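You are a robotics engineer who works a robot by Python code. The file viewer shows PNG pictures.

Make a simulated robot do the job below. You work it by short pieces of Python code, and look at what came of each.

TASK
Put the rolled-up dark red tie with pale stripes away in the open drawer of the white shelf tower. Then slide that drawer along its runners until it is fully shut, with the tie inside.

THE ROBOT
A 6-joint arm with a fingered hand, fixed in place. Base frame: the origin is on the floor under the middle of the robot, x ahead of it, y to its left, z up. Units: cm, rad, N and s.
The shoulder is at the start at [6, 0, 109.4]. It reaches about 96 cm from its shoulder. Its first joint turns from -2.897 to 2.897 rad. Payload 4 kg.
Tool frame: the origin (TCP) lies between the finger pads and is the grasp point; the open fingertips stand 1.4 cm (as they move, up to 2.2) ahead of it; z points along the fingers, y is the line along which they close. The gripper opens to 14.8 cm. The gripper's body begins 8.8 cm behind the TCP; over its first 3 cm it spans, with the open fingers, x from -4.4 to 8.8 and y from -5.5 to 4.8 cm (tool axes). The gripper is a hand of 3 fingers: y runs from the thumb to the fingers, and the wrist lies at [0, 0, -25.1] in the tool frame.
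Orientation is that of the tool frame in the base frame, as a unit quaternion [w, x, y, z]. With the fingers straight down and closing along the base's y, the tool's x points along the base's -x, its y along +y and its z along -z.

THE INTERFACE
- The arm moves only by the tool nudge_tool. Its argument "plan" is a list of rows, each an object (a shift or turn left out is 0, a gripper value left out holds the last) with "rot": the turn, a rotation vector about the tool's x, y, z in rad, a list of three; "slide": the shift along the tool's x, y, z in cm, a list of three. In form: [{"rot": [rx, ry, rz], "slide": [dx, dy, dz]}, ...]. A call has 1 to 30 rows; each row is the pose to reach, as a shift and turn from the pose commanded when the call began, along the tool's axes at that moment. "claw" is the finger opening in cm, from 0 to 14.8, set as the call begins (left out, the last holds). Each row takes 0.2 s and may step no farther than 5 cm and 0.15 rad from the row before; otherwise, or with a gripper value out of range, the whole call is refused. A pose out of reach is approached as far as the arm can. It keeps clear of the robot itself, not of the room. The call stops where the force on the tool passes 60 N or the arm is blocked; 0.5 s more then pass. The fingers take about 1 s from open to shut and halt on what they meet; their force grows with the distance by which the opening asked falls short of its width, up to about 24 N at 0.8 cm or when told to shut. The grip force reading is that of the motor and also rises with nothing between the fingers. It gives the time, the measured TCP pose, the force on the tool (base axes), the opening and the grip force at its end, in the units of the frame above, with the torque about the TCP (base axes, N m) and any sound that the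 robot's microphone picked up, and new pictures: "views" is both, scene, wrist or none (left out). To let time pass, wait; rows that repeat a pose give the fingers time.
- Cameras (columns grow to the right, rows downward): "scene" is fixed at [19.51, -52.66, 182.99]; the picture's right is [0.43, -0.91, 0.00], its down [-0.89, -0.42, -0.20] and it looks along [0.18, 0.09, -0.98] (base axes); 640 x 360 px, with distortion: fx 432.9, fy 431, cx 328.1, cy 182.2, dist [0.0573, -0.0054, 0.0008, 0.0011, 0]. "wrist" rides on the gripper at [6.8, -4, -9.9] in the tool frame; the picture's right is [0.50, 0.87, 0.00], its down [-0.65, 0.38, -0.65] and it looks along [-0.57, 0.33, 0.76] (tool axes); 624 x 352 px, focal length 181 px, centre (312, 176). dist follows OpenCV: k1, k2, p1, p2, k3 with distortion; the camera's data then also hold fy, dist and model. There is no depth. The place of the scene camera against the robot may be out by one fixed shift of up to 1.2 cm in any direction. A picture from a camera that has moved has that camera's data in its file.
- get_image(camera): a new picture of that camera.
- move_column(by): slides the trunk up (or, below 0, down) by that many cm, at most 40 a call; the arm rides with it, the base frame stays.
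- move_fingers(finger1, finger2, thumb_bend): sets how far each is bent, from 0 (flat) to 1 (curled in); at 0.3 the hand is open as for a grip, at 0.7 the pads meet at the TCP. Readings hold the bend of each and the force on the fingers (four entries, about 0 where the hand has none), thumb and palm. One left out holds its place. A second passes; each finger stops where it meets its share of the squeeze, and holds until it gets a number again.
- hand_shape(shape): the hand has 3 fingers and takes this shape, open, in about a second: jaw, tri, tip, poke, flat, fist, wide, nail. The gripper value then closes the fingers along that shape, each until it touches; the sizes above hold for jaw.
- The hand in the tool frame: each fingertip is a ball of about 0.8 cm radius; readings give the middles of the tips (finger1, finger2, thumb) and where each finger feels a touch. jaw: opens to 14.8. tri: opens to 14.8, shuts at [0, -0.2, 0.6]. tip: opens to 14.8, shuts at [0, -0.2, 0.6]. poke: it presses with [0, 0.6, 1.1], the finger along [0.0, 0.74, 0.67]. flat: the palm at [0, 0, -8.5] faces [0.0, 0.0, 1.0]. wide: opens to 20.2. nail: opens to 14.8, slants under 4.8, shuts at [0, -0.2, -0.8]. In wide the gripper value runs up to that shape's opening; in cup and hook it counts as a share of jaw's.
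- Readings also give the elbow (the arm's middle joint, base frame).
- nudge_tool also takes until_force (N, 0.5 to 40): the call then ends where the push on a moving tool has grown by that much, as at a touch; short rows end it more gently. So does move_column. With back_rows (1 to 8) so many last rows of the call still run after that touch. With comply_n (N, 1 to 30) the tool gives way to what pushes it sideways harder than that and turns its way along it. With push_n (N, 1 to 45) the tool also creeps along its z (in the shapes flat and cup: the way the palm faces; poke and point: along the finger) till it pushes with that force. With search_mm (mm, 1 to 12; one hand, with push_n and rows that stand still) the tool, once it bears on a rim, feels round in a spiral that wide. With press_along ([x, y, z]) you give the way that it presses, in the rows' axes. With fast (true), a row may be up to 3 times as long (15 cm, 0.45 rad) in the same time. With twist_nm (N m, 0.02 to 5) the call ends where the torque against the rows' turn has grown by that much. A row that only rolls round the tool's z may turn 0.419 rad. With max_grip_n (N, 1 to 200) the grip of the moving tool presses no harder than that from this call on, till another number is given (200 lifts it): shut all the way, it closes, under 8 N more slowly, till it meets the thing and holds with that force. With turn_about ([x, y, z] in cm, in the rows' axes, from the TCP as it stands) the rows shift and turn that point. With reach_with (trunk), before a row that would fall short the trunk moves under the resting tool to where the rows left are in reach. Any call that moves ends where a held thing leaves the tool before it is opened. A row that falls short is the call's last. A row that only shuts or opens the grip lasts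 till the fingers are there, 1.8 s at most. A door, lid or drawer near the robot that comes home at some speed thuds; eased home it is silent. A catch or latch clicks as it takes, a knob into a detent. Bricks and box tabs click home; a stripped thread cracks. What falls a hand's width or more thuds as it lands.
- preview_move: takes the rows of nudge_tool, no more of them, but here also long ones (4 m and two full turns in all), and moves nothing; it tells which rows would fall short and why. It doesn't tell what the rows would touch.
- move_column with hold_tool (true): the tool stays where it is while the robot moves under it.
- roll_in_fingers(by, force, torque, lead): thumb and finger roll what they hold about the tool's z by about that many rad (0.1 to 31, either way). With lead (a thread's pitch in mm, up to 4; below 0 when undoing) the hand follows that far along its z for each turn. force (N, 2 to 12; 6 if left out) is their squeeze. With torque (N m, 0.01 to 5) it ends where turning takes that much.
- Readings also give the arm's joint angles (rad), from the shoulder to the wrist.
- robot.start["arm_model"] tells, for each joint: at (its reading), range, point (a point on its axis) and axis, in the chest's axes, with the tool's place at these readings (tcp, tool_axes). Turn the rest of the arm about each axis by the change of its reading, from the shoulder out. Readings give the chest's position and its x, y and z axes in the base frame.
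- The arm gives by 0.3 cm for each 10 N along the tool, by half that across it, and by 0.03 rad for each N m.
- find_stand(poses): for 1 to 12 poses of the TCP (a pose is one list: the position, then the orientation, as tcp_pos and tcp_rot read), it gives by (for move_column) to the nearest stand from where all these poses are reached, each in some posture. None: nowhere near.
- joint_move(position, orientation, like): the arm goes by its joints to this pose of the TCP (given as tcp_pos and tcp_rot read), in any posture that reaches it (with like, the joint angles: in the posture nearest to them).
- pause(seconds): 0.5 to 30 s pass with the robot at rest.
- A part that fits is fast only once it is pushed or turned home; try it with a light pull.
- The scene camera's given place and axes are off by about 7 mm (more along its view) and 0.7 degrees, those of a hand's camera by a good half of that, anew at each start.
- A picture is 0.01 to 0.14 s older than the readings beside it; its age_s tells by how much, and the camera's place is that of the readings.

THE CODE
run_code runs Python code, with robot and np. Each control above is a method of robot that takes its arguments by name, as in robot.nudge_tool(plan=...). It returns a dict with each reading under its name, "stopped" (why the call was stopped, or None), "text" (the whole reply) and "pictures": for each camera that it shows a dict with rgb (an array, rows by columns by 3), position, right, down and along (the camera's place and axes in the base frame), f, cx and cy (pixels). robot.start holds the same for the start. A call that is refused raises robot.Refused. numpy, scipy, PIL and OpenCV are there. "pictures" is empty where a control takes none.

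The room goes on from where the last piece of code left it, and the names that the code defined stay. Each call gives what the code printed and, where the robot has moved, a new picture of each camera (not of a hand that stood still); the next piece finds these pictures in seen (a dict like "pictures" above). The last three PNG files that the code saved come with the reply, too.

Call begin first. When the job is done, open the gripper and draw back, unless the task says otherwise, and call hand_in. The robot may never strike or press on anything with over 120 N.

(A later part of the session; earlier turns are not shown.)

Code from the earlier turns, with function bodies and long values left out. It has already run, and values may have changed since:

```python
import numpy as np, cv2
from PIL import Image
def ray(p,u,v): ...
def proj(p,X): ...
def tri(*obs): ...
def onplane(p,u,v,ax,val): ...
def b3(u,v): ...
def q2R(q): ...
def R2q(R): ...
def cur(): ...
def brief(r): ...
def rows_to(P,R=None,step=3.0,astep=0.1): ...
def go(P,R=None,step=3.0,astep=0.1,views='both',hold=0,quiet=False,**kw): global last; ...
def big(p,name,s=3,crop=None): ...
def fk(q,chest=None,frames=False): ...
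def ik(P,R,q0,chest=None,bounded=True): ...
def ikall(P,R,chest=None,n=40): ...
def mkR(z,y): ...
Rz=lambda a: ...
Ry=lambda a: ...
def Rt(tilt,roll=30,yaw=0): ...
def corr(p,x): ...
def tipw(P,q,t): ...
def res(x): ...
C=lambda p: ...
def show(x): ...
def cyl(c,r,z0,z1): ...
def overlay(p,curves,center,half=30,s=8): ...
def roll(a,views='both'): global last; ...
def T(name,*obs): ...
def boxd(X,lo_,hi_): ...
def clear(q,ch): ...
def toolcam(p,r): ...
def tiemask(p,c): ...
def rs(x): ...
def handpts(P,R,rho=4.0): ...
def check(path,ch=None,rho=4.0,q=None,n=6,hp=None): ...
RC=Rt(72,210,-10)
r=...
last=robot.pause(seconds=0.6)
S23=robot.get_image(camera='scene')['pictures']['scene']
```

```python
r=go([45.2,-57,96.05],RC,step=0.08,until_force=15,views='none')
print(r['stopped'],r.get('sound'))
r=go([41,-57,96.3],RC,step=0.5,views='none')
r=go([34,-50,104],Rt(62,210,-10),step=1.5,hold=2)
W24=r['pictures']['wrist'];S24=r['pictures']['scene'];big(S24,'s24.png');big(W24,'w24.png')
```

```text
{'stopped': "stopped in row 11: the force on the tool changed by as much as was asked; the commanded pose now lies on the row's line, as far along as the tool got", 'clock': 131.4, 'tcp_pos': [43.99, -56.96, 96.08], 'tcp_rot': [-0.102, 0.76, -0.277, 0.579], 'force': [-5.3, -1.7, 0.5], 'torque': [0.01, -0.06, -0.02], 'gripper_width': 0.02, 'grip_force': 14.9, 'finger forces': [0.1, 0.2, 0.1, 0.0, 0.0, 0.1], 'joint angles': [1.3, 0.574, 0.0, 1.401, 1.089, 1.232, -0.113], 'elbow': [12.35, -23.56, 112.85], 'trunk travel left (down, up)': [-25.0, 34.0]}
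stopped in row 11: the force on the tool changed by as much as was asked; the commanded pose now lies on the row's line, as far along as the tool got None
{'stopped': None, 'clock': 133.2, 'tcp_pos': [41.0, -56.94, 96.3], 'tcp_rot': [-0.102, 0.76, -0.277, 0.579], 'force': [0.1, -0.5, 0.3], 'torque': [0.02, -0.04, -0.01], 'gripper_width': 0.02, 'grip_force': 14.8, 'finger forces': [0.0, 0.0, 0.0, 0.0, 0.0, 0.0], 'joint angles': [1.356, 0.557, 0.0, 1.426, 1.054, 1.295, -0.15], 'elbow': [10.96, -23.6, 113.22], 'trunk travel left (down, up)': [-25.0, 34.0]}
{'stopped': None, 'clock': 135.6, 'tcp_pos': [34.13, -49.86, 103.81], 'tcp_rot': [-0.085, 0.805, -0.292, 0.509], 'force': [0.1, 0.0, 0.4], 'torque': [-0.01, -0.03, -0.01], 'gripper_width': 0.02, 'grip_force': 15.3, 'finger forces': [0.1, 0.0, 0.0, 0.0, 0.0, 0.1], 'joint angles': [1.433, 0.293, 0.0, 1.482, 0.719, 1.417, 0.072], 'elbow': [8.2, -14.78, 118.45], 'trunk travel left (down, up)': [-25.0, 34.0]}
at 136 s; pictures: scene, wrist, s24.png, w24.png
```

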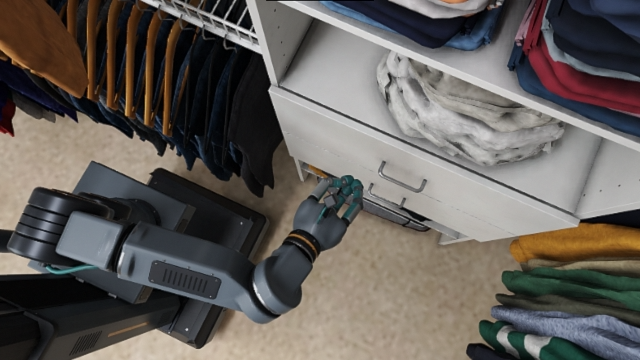

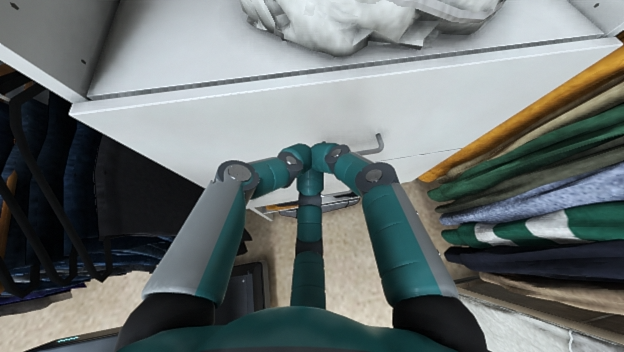

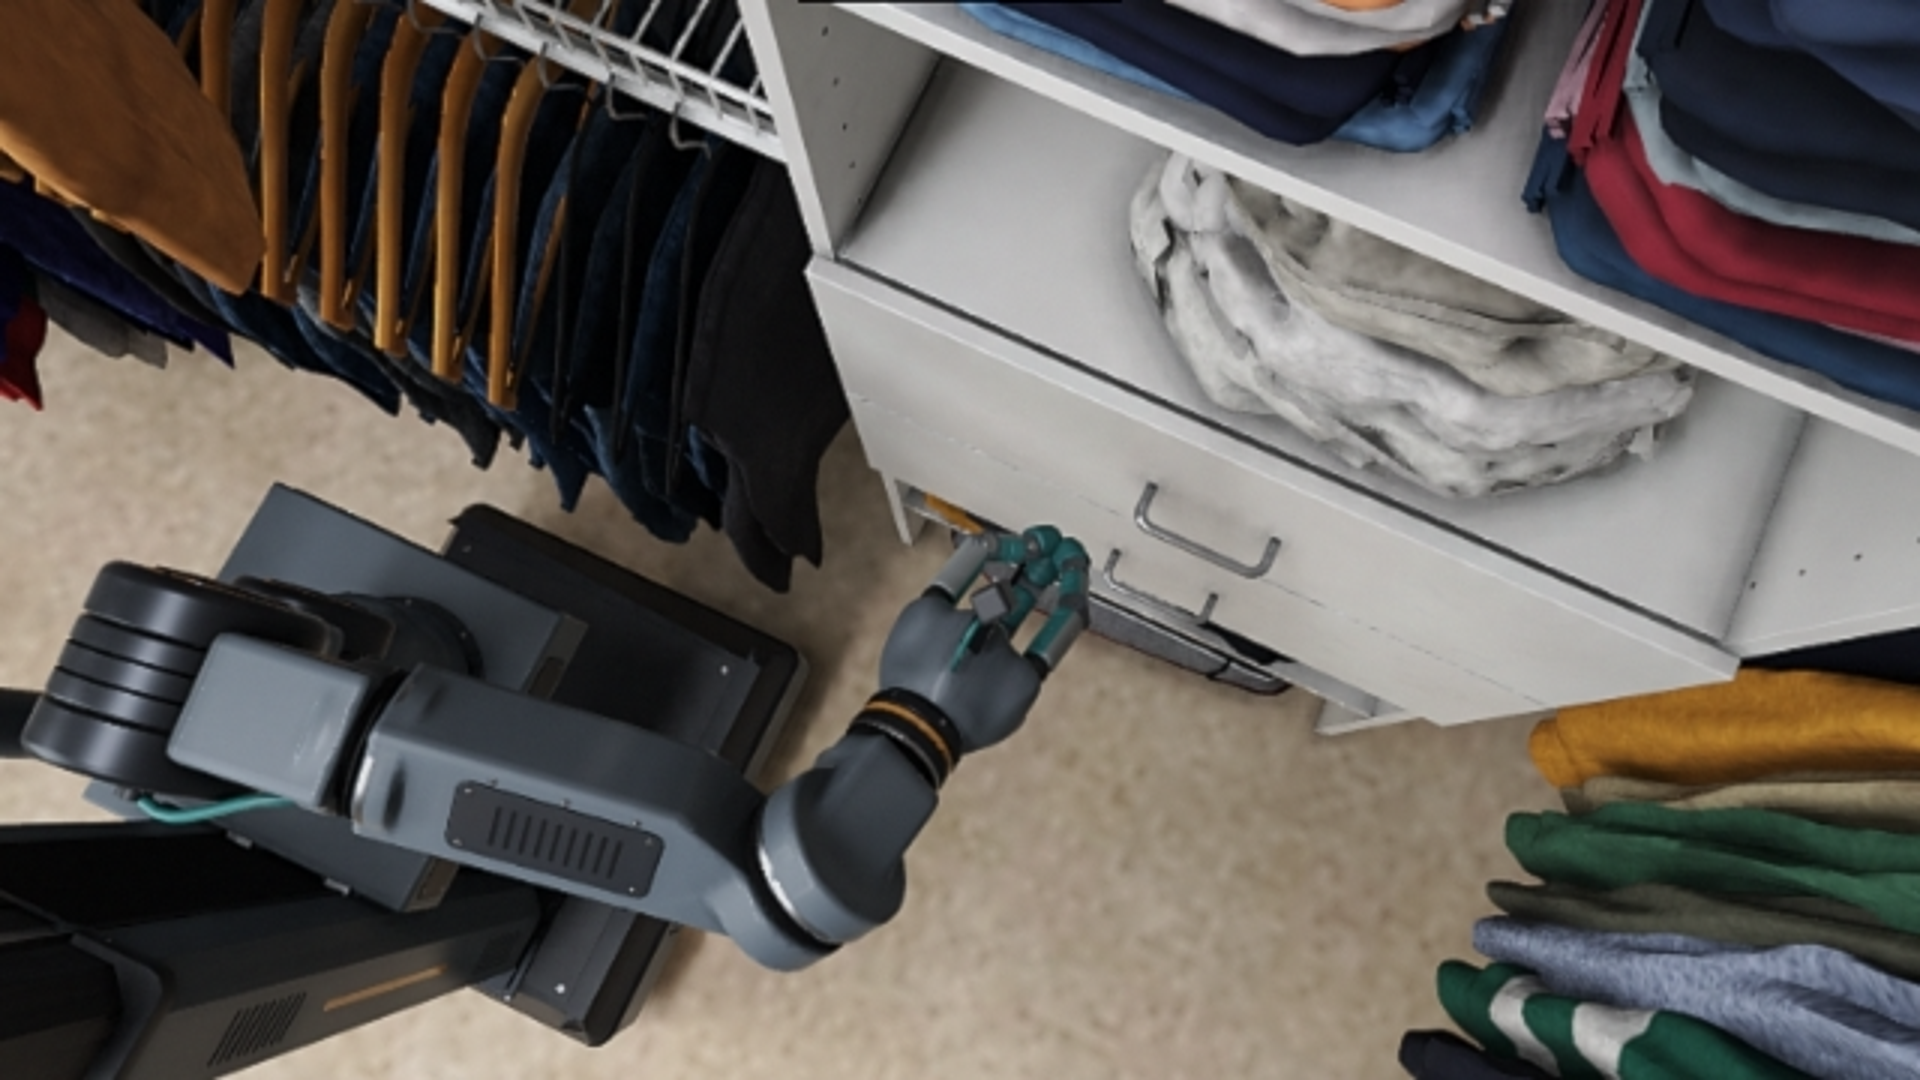

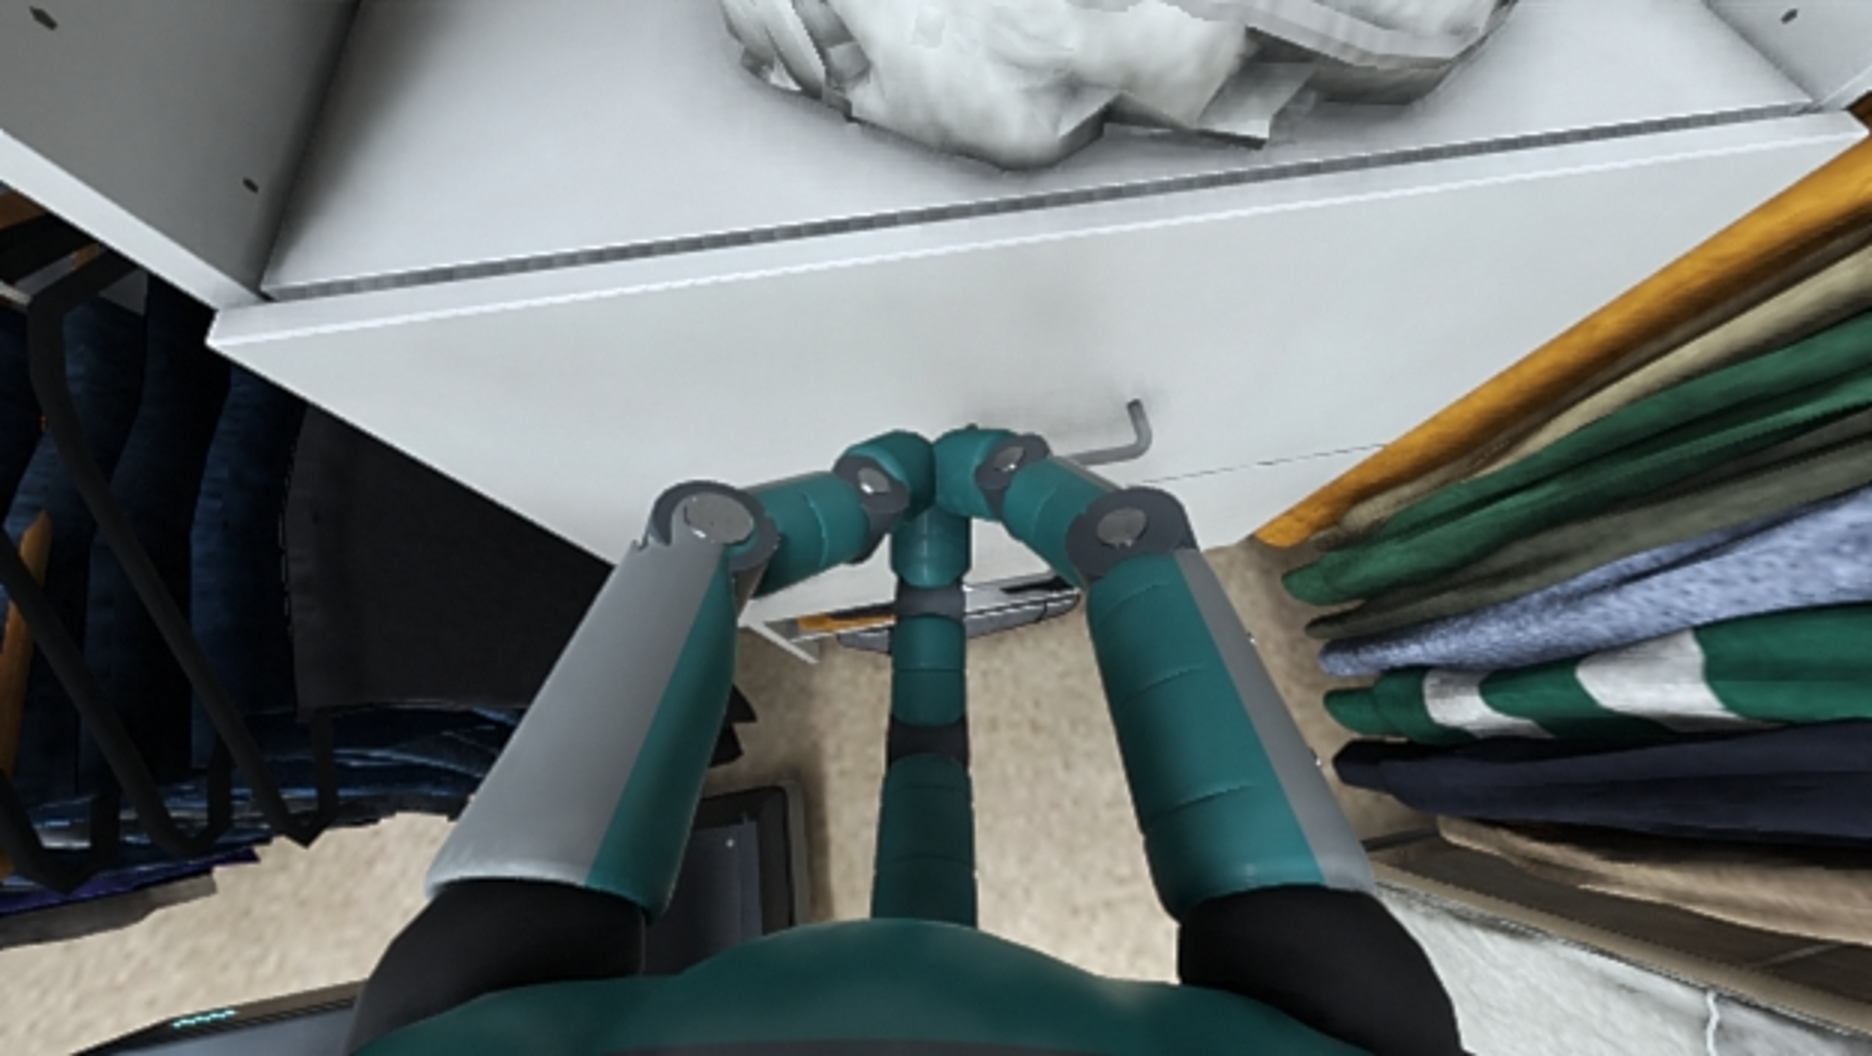

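```python
r=go([28,-52,108],Rt(55,210,-15),step=1.5,hold=5,claw=14.8,max_grip_n=200,views='none')
last=robot.pause(seconds=3);brief(last)
S25=robot.get_image(camera='scene')['pictures']['scene']
a=np.hstack([p['rgb'][60:260,240:620] for p in (S23,S25)])
Image.fromarray(a).resize((a.shape[1]*5//2,a.shape[0]*5//2),Image.BICUBIC).save('cmp.png')
```

```text
{'stopped': None, 'clock': 137.8, 'tcp_pos': [28.1, -52.12, 108.01], 'tcp_rot': [-0.063, 0.82, -0.339, 0.456], 'force': [-0.6, -0.3, 0.2], 'torque': [-0.02, -0.01, -0.01], 'gripper_width': 14.76, 'grip_force': 0.1, 'finger forces': [0.0, 0.0, 0.0, 0.0, 0.1, 0.1], 'joint angles': [1.522, 0.319, 0.0, 1.225, 0.454, 1.599, 0.255], 'elbow': [6.93, -15.94, 117.83], 'trunk travel left (down, up)': [-25.0, 34.0]}
{'stopped': None, 'clock': 140.8, 'tcp_pos': [28.1, -52.11, 108.01], 'tcp_rot': [-0.064, 0.821, -0.339, 0.456], 'force': [-0.1, -0.7, -0.2], 'torque': [0.04, -0.01, 0.01], 'gripper_width': 14.76, 'grip_force': 0.0, 'finger forces': [0.0, 0.0, 0.1, 0.1, 0.1, 0.1], 'joint angles': [1.522, 0.318, 0.0, 1.225, 0.454, 1.599, 0.255], 'elbow': [6.93, -15.94, 117.83], 'trunk travel left (down, up)': [-25.0, 34.0]}
at 141 s; pictures: scene, wrist, cmp.png
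```

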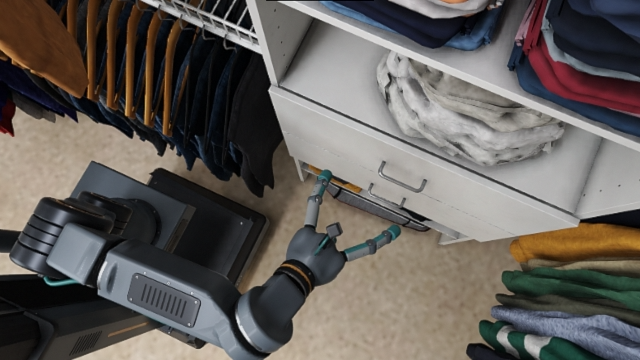

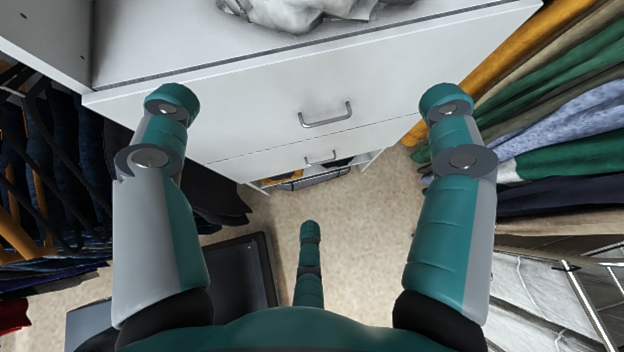

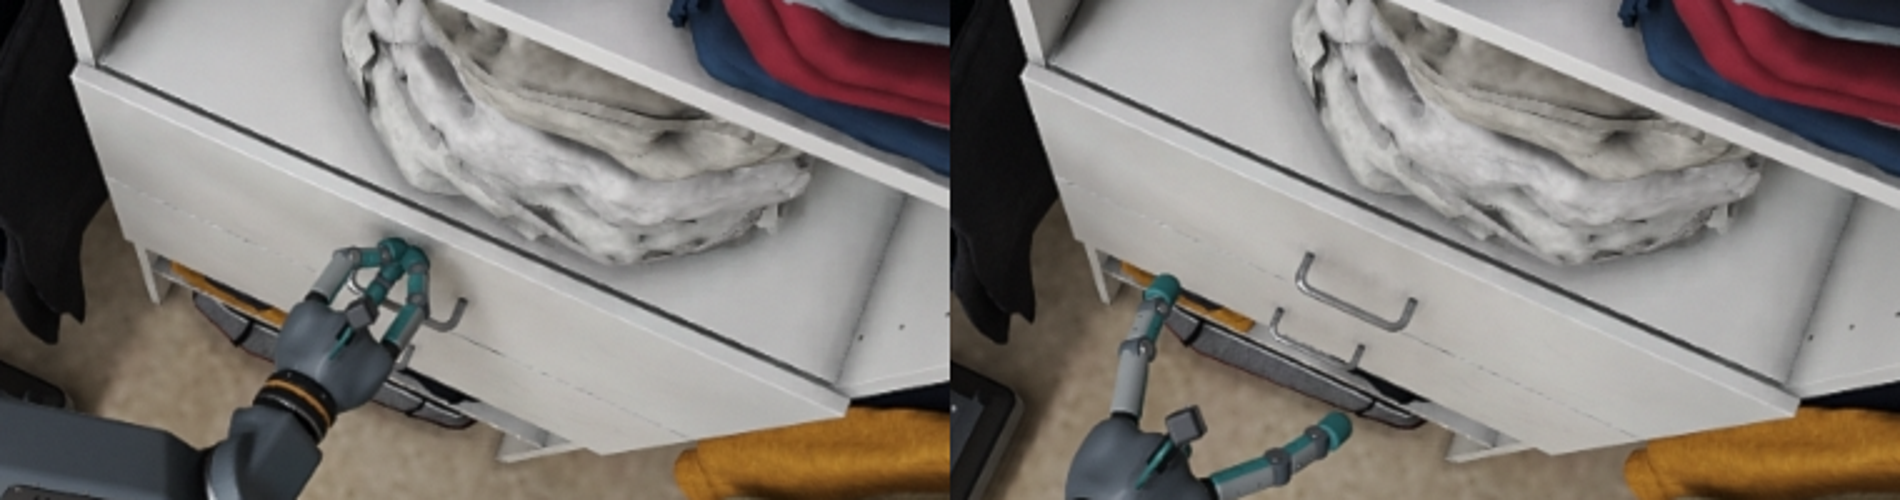

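Request:
hand_in()

```text
Handed in.
```

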